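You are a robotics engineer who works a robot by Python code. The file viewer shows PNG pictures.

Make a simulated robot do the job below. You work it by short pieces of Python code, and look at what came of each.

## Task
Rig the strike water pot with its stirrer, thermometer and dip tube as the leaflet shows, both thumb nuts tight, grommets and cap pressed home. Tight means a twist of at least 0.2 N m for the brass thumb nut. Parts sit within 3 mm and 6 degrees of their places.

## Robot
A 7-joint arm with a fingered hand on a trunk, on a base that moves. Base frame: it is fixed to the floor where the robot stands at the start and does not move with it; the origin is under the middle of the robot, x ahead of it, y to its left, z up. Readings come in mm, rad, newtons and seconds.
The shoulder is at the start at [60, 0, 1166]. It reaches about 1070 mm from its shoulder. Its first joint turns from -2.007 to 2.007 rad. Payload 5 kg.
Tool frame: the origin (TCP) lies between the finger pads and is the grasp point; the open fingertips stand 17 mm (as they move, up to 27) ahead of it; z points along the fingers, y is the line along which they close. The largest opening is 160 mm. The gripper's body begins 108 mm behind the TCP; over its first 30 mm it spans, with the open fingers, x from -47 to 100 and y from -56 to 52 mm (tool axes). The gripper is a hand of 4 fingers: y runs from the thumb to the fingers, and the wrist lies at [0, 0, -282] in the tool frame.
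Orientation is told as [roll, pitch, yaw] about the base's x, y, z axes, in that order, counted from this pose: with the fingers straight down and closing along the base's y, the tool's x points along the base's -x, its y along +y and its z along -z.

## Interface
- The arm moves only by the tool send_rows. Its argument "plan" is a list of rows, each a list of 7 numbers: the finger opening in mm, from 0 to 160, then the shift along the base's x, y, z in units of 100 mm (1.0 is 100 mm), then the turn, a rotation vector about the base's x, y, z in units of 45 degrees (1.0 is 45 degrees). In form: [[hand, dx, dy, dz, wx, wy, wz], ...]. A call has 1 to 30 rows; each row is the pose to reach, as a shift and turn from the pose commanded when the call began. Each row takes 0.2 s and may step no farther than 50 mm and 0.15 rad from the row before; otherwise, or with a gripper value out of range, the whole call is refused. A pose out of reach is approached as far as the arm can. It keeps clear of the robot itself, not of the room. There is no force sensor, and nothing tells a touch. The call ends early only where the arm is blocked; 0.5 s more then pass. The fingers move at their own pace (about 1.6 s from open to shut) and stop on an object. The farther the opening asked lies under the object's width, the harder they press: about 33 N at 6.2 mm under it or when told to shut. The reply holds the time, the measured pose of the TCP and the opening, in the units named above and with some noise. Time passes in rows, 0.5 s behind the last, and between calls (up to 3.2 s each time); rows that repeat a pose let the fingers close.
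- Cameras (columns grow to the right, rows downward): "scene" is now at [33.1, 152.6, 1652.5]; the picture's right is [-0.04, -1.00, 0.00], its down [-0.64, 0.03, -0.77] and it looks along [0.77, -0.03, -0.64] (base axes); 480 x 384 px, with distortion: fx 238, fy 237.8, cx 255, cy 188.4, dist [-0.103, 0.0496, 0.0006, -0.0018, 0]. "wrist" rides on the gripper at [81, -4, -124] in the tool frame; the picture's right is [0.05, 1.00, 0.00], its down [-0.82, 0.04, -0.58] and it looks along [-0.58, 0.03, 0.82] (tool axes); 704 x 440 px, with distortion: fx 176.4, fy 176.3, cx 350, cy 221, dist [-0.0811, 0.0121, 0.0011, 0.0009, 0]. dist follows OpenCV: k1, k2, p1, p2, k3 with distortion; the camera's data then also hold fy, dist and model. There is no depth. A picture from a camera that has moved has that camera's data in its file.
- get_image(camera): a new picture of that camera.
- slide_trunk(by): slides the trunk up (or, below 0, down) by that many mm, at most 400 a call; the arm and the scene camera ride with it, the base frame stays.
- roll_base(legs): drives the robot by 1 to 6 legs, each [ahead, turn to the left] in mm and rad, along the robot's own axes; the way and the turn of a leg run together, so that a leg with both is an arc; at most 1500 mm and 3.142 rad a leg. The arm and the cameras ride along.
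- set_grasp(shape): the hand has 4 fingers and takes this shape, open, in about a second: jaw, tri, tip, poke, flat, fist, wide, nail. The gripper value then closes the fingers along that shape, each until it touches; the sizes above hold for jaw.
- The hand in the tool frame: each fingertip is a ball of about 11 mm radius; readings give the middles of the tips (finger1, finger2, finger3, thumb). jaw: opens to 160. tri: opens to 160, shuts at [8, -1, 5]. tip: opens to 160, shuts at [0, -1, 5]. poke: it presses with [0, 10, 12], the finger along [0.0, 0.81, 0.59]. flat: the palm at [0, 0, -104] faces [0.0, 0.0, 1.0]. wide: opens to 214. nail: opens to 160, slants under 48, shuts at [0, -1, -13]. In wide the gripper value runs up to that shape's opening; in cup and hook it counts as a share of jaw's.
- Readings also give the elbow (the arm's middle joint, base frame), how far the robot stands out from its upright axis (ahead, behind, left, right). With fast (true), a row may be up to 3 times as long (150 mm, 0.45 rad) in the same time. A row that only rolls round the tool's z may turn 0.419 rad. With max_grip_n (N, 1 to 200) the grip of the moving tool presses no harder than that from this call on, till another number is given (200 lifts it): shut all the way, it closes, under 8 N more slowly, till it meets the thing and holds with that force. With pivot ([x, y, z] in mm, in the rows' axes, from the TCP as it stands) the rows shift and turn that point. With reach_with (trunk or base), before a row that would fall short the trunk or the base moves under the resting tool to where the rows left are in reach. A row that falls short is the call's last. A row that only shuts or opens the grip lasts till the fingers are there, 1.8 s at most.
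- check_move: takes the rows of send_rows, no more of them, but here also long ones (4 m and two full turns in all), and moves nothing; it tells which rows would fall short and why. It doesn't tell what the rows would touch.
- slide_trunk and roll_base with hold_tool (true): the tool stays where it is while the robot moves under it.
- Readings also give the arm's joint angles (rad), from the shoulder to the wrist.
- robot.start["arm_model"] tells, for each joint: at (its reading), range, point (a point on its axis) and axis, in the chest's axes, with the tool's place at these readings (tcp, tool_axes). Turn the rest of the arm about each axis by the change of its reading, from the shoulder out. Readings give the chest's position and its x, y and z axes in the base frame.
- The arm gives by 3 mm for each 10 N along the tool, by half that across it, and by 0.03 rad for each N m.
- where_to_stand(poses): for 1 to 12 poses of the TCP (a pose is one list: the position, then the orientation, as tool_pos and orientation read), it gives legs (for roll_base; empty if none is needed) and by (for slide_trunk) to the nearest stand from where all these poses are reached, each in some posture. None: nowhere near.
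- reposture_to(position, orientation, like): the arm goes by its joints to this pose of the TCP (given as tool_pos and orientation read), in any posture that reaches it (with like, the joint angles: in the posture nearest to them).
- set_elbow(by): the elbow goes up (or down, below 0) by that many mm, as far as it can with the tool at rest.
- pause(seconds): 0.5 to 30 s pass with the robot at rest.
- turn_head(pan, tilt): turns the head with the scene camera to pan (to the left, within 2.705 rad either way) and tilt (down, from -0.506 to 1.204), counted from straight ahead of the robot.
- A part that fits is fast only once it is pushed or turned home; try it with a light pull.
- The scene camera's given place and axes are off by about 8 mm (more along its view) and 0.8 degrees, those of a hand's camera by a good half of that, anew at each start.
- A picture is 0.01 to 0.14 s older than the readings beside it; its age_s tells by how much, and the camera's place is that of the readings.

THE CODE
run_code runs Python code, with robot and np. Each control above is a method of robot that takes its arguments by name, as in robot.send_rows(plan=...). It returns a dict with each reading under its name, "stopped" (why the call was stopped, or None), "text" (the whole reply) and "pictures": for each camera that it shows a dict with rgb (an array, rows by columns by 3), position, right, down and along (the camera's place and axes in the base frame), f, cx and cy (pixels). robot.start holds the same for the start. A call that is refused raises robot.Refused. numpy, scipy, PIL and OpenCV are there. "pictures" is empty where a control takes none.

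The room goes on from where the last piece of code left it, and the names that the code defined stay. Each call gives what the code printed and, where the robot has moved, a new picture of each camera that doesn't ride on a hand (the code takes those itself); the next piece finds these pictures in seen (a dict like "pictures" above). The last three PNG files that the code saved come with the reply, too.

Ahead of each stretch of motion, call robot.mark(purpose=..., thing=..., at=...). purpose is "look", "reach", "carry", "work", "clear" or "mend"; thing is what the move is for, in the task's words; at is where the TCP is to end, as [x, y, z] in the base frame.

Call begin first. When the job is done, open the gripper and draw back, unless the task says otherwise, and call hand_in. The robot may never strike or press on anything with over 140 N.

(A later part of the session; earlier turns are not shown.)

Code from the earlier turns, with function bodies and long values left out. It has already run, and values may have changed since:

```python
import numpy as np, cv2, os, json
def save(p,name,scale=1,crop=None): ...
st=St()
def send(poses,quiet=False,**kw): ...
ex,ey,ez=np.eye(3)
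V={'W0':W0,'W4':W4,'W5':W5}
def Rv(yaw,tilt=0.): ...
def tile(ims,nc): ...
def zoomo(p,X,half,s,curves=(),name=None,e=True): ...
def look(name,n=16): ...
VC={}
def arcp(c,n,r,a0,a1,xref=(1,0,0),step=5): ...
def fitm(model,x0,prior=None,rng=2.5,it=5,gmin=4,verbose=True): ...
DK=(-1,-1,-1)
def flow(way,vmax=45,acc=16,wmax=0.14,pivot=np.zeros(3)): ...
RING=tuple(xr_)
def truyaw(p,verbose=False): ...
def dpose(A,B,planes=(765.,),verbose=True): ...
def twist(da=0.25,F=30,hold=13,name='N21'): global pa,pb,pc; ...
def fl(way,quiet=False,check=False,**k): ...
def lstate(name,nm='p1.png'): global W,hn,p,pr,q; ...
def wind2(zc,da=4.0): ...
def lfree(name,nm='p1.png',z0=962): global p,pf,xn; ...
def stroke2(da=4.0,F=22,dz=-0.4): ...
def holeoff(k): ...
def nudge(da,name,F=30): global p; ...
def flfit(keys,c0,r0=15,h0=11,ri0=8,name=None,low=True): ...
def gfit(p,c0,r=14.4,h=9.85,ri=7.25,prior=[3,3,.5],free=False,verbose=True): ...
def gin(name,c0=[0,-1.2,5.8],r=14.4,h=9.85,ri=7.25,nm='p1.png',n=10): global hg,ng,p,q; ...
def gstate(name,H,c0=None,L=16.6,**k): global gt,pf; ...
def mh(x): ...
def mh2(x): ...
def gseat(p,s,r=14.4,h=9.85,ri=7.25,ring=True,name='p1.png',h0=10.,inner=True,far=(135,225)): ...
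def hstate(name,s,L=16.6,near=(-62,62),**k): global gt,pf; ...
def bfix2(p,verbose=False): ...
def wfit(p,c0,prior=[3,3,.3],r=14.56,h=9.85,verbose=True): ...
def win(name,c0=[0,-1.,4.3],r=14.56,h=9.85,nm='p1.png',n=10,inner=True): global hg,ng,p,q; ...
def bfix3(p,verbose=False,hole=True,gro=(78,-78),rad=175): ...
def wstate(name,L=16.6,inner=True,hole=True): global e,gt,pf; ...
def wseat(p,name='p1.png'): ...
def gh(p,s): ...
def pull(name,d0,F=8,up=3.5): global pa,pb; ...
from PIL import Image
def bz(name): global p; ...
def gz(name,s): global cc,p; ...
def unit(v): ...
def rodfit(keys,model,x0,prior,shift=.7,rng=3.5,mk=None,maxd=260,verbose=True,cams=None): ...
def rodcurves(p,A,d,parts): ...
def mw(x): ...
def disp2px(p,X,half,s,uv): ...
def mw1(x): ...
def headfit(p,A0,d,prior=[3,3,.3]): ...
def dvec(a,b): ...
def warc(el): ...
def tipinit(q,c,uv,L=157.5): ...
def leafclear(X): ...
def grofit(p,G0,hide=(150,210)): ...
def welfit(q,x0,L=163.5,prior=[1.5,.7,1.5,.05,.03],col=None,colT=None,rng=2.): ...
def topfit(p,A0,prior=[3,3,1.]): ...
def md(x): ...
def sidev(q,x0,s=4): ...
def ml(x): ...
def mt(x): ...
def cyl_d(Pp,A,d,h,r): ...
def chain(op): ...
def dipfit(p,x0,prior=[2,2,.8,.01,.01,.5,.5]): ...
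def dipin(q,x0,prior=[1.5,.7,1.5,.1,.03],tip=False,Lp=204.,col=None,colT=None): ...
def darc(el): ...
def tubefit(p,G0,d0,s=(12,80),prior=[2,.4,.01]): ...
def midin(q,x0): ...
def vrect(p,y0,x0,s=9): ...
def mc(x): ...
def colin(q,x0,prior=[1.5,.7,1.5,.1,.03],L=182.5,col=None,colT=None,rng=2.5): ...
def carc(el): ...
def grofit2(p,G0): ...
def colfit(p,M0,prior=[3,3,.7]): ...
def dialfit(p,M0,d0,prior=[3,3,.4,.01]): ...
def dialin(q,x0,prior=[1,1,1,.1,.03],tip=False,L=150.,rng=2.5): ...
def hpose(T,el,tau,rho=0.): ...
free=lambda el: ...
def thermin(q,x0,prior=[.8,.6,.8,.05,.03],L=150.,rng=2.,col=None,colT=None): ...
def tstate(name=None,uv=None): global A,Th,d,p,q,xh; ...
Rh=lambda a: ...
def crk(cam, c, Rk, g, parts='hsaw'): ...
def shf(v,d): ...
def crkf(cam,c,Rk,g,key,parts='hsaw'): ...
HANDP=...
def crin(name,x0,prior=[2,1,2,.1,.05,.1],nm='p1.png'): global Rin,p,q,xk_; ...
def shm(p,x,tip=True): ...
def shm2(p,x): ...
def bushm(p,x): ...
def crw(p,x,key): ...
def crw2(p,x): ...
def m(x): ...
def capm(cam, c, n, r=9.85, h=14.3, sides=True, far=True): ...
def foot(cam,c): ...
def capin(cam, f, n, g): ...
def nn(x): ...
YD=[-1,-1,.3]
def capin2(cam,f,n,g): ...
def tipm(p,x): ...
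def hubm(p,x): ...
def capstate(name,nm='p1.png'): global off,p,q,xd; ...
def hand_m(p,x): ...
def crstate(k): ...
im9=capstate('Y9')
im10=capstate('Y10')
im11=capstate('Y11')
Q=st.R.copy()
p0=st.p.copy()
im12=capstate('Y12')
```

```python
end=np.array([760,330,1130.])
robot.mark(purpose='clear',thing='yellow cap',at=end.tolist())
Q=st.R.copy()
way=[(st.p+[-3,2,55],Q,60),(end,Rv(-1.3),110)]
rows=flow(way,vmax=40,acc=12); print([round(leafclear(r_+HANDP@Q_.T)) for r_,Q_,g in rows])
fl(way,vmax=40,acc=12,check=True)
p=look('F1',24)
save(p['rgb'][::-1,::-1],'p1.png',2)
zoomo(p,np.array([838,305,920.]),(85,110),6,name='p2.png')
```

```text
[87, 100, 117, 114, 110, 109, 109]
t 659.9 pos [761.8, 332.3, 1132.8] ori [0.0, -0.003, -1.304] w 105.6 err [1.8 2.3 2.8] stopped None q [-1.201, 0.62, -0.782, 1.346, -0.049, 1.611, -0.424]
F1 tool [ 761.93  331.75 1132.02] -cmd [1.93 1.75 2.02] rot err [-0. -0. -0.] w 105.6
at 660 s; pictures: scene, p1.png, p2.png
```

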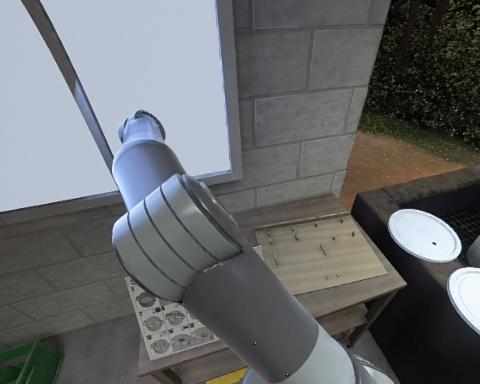

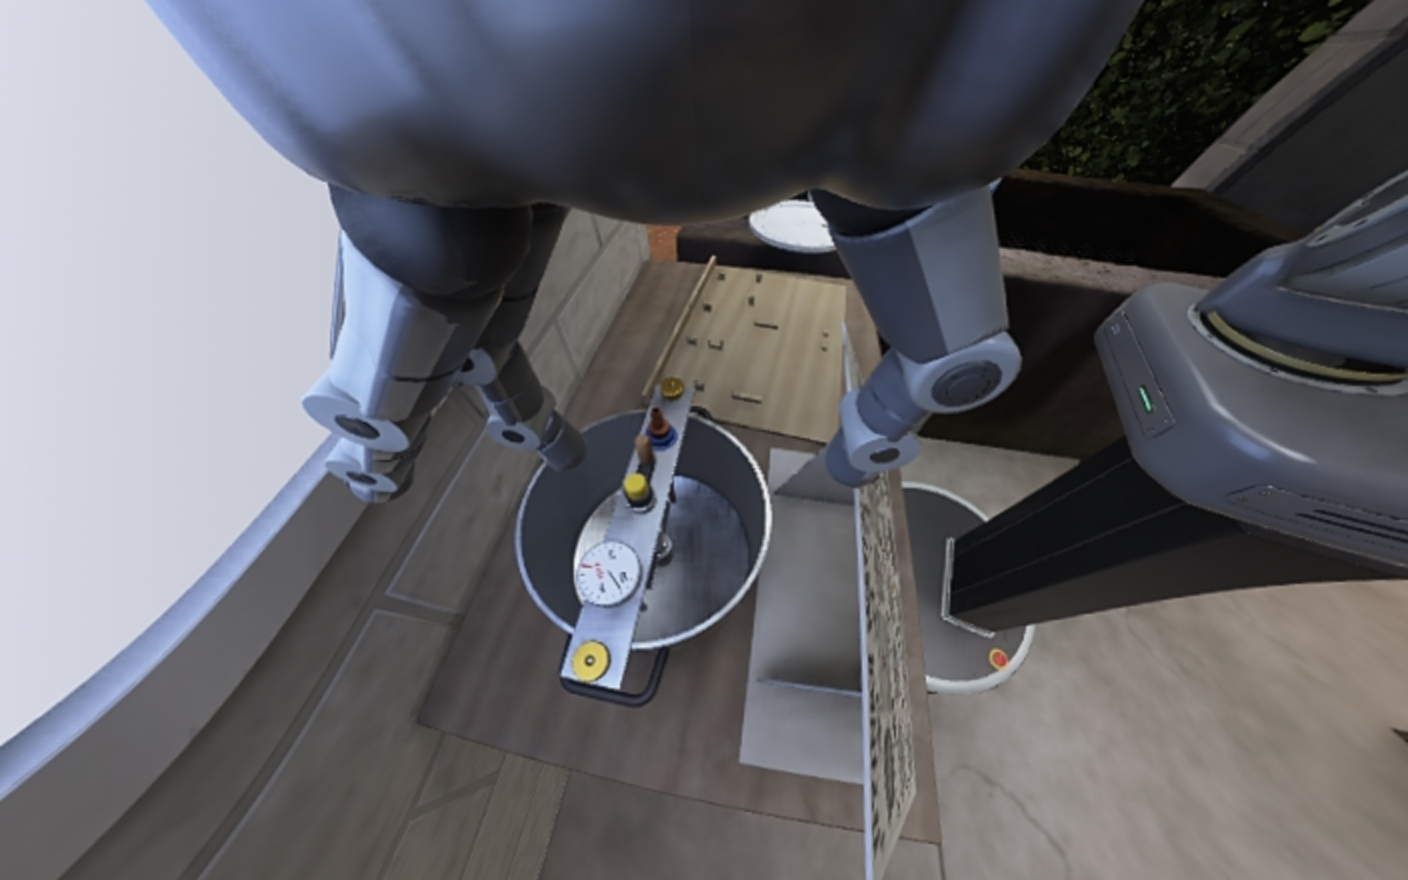

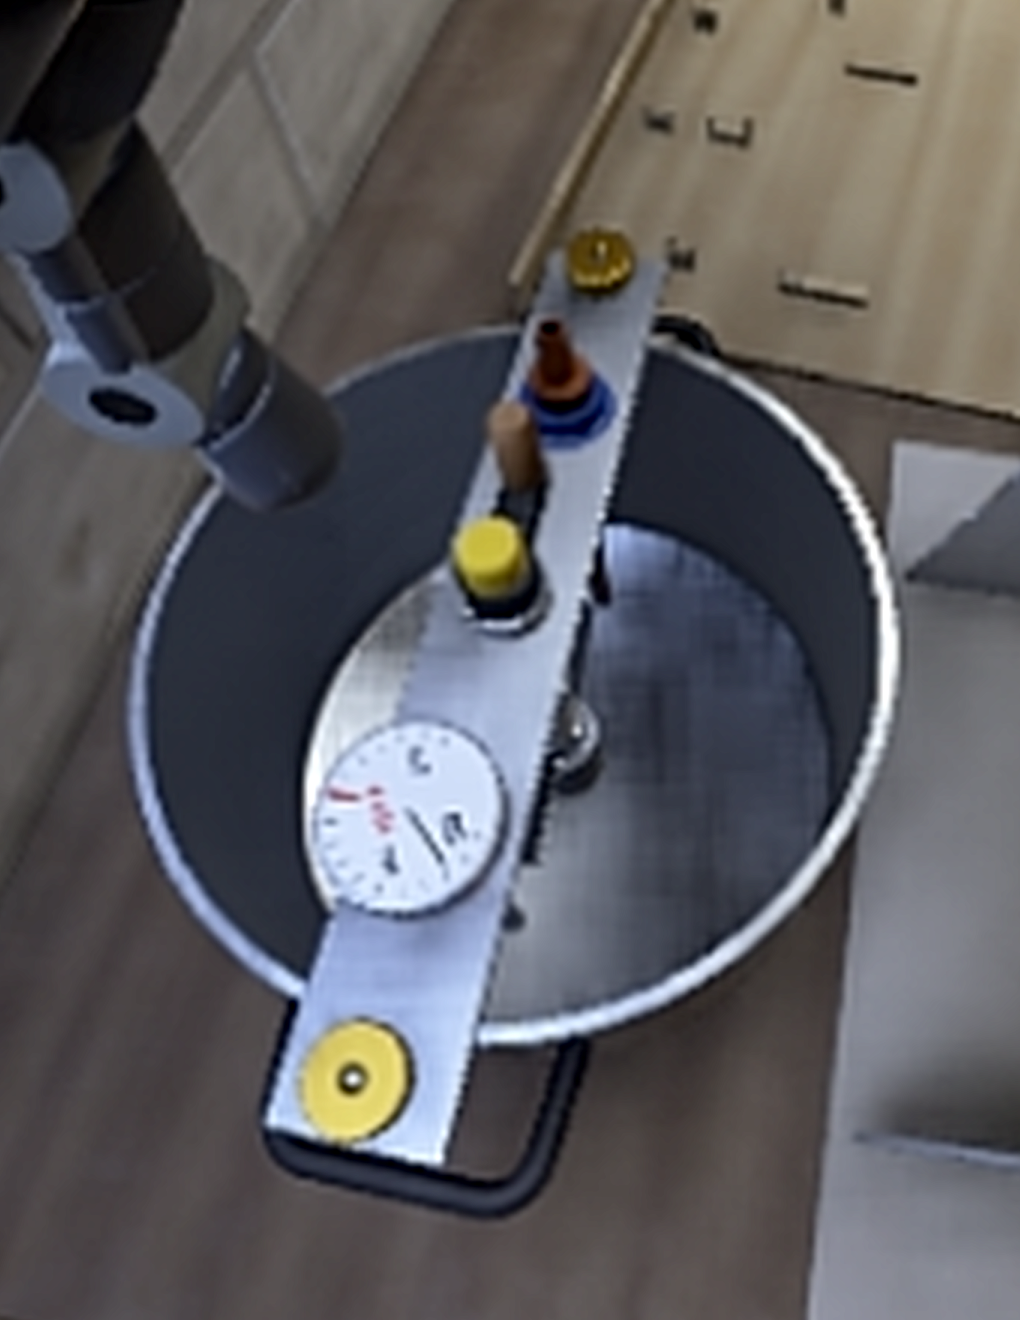

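```python
import os,glob
vs=[VC[k] for k in('F1','Y4','Y12','H11')]
def m(x):
    o=[]
    for i,v in enumerate(vs):
        c=x[:3]+x[4+3*i:7+3*i]; o+=[(v,arcp(c,ez,x[3],-180,175,ex,6) if i<3 else arcp(c,ez,x[3],130,230,v['position']-c,6),DK,c)]
    return o
xD=fitm(m,np.r_[827.5,371.3,981.5,24.1,np.zeros(12)],[3,3,4,1]+[.7,.7,.5]*4,rng=2.5,it=8)
vs2=[VC[k] for k in('F1','Y12')]
def m2(x): return [(v,arcp(x[:3]+x[3+3*i:6+3*i],ez,9.3,120,240,v['position']-x[:3],10),YD,x[:3]) for i,v in enumerate(vs2)]+[(v,arcp(x[:3]+x[3+3*i:6+3*i]-ez*13.5,ez,9.8,-50,50,v['position']-x[:3],10),YD,x[:3]) for i,v in enumerate(vs2)]
xC=fitm(m2,np.r_[840.6,294,981,np.zeros(6)],[2,.7,3]+[.5,.5,.4]*2,rng=2.5,it=8)
print([k for k in V.keys() if k not in VC]); print(sorted(os.path.basename(f) for f in glob.glob('*.png'))[:80])
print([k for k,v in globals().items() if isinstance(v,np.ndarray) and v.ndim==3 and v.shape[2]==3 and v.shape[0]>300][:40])
```

```text
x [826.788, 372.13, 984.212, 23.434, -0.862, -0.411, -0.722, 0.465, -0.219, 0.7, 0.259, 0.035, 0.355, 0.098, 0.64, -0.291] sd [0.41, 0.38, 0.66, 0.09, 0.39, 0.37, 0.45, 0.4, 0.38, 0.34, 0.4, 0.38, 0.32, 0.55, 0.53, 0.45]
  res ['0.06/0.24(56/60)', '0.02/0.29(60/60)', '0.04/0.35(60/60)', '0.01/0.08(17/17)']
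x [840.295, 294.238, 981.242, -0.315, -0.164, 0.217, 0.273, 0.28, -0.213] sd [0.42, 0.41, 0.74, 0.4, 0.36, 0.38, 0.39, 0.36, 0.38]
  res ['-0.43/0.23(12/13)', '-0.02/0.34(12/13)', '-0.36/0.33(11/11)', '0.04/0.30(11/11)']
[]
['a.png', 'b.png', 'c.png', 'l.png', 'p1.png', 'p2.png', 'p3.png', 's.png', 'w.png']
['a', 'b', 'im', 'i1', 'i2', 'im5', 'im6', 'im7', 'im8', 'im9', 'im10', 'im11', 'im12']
at 660 s; pictures: none, as the robot has not moved
```

```python
print(RING)
v=VC['H11']
def m(x):
    g=np.r_[x[:2],943.6]; xr=v['position']-g; M=np.r_[x[:2],x[2]]
    return [(v,arcp(g,ez,RING[1],-70,70,xr,6),None,g),(v,arcp(M-6.03*ez,ez,24.95,-35,35,xr,5),None,M),(v,arcp(M+6.03*ez,ez,24.95,-50,50,xr,5),None,M),(v,arcp(M+6.03*ez,ez,24.95,135,225,xr,5),None,M+6*ez)]
xx=fitm(m,[828,371.6,976.3],[3,3,4],rng=2.5,it=8)
zoomo(v,np.array([828,371.6,965.]),(45,45),10,curves=fitm.X,name='p1.png')
print(Image.open('l.png').size); im=np.array(Image.open('l.png').convert('RGB')); save(im,'p2.png',min(1,1590/im.shape[1]))
```

```text
(np.float64(15.091832522676178), np.float64(18.76276548564385))
x [828.381, 371.744, 975.927] sd [0.08, 0.08, 0.08]
  res ['-0.04/0.16(24/24)', '0.29/0.21(15/15)', '-0.22/0.25(21/21)', '0.07/0.10(19/19)']
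(1610, 805)
at 660 s; pictures: p1.png, p2.png
```

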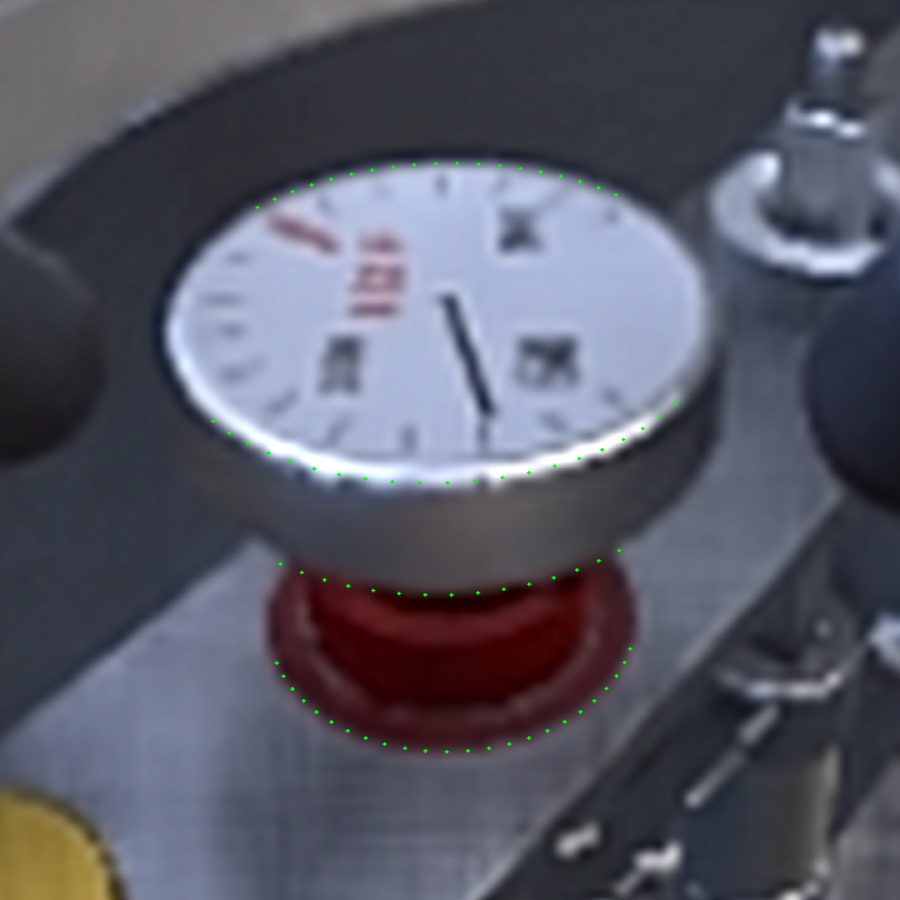

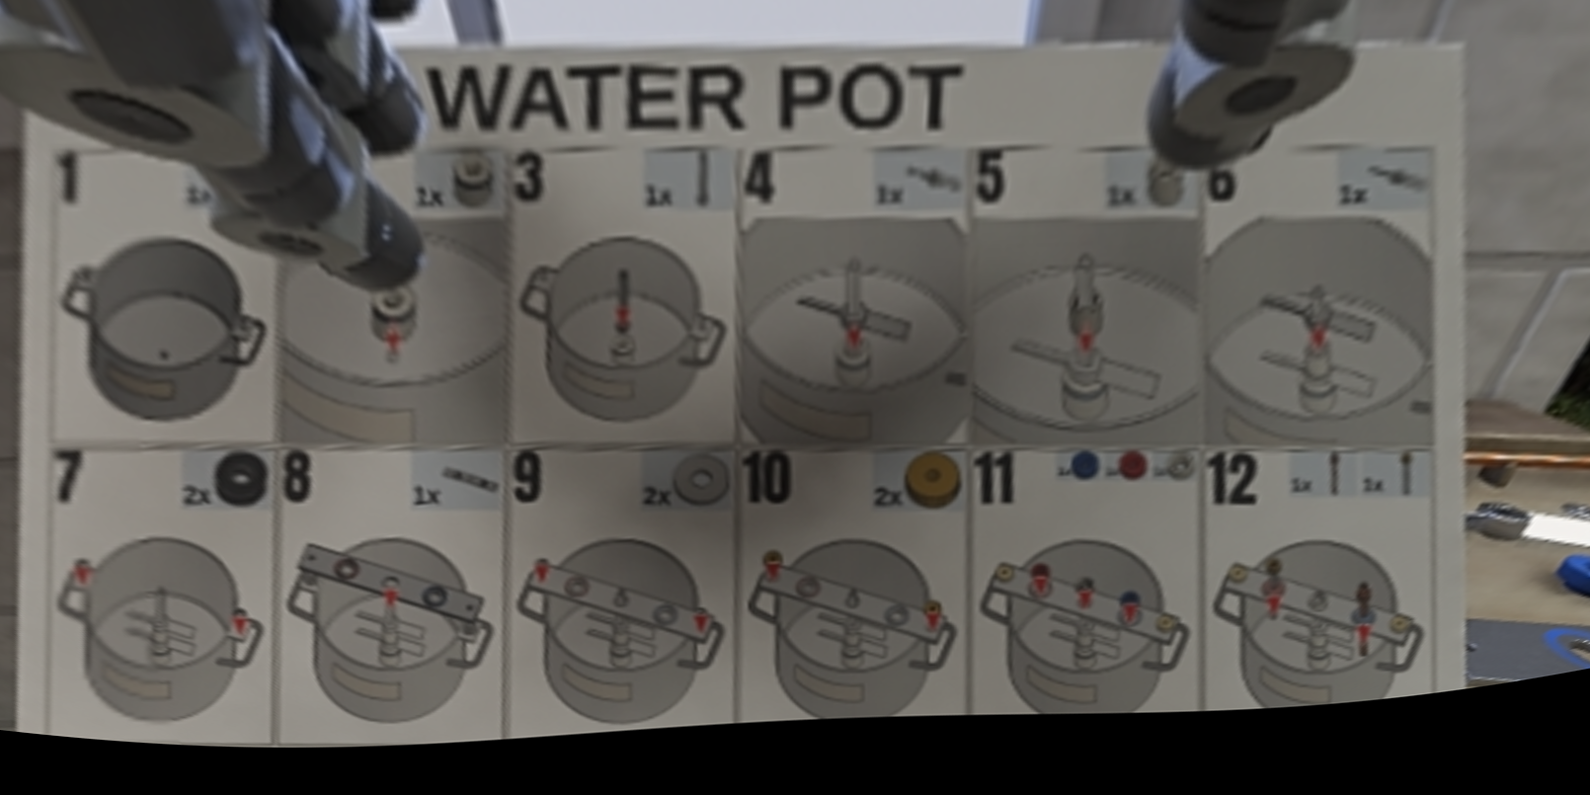

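Request:
hand_in()

```text
Handed in.
```

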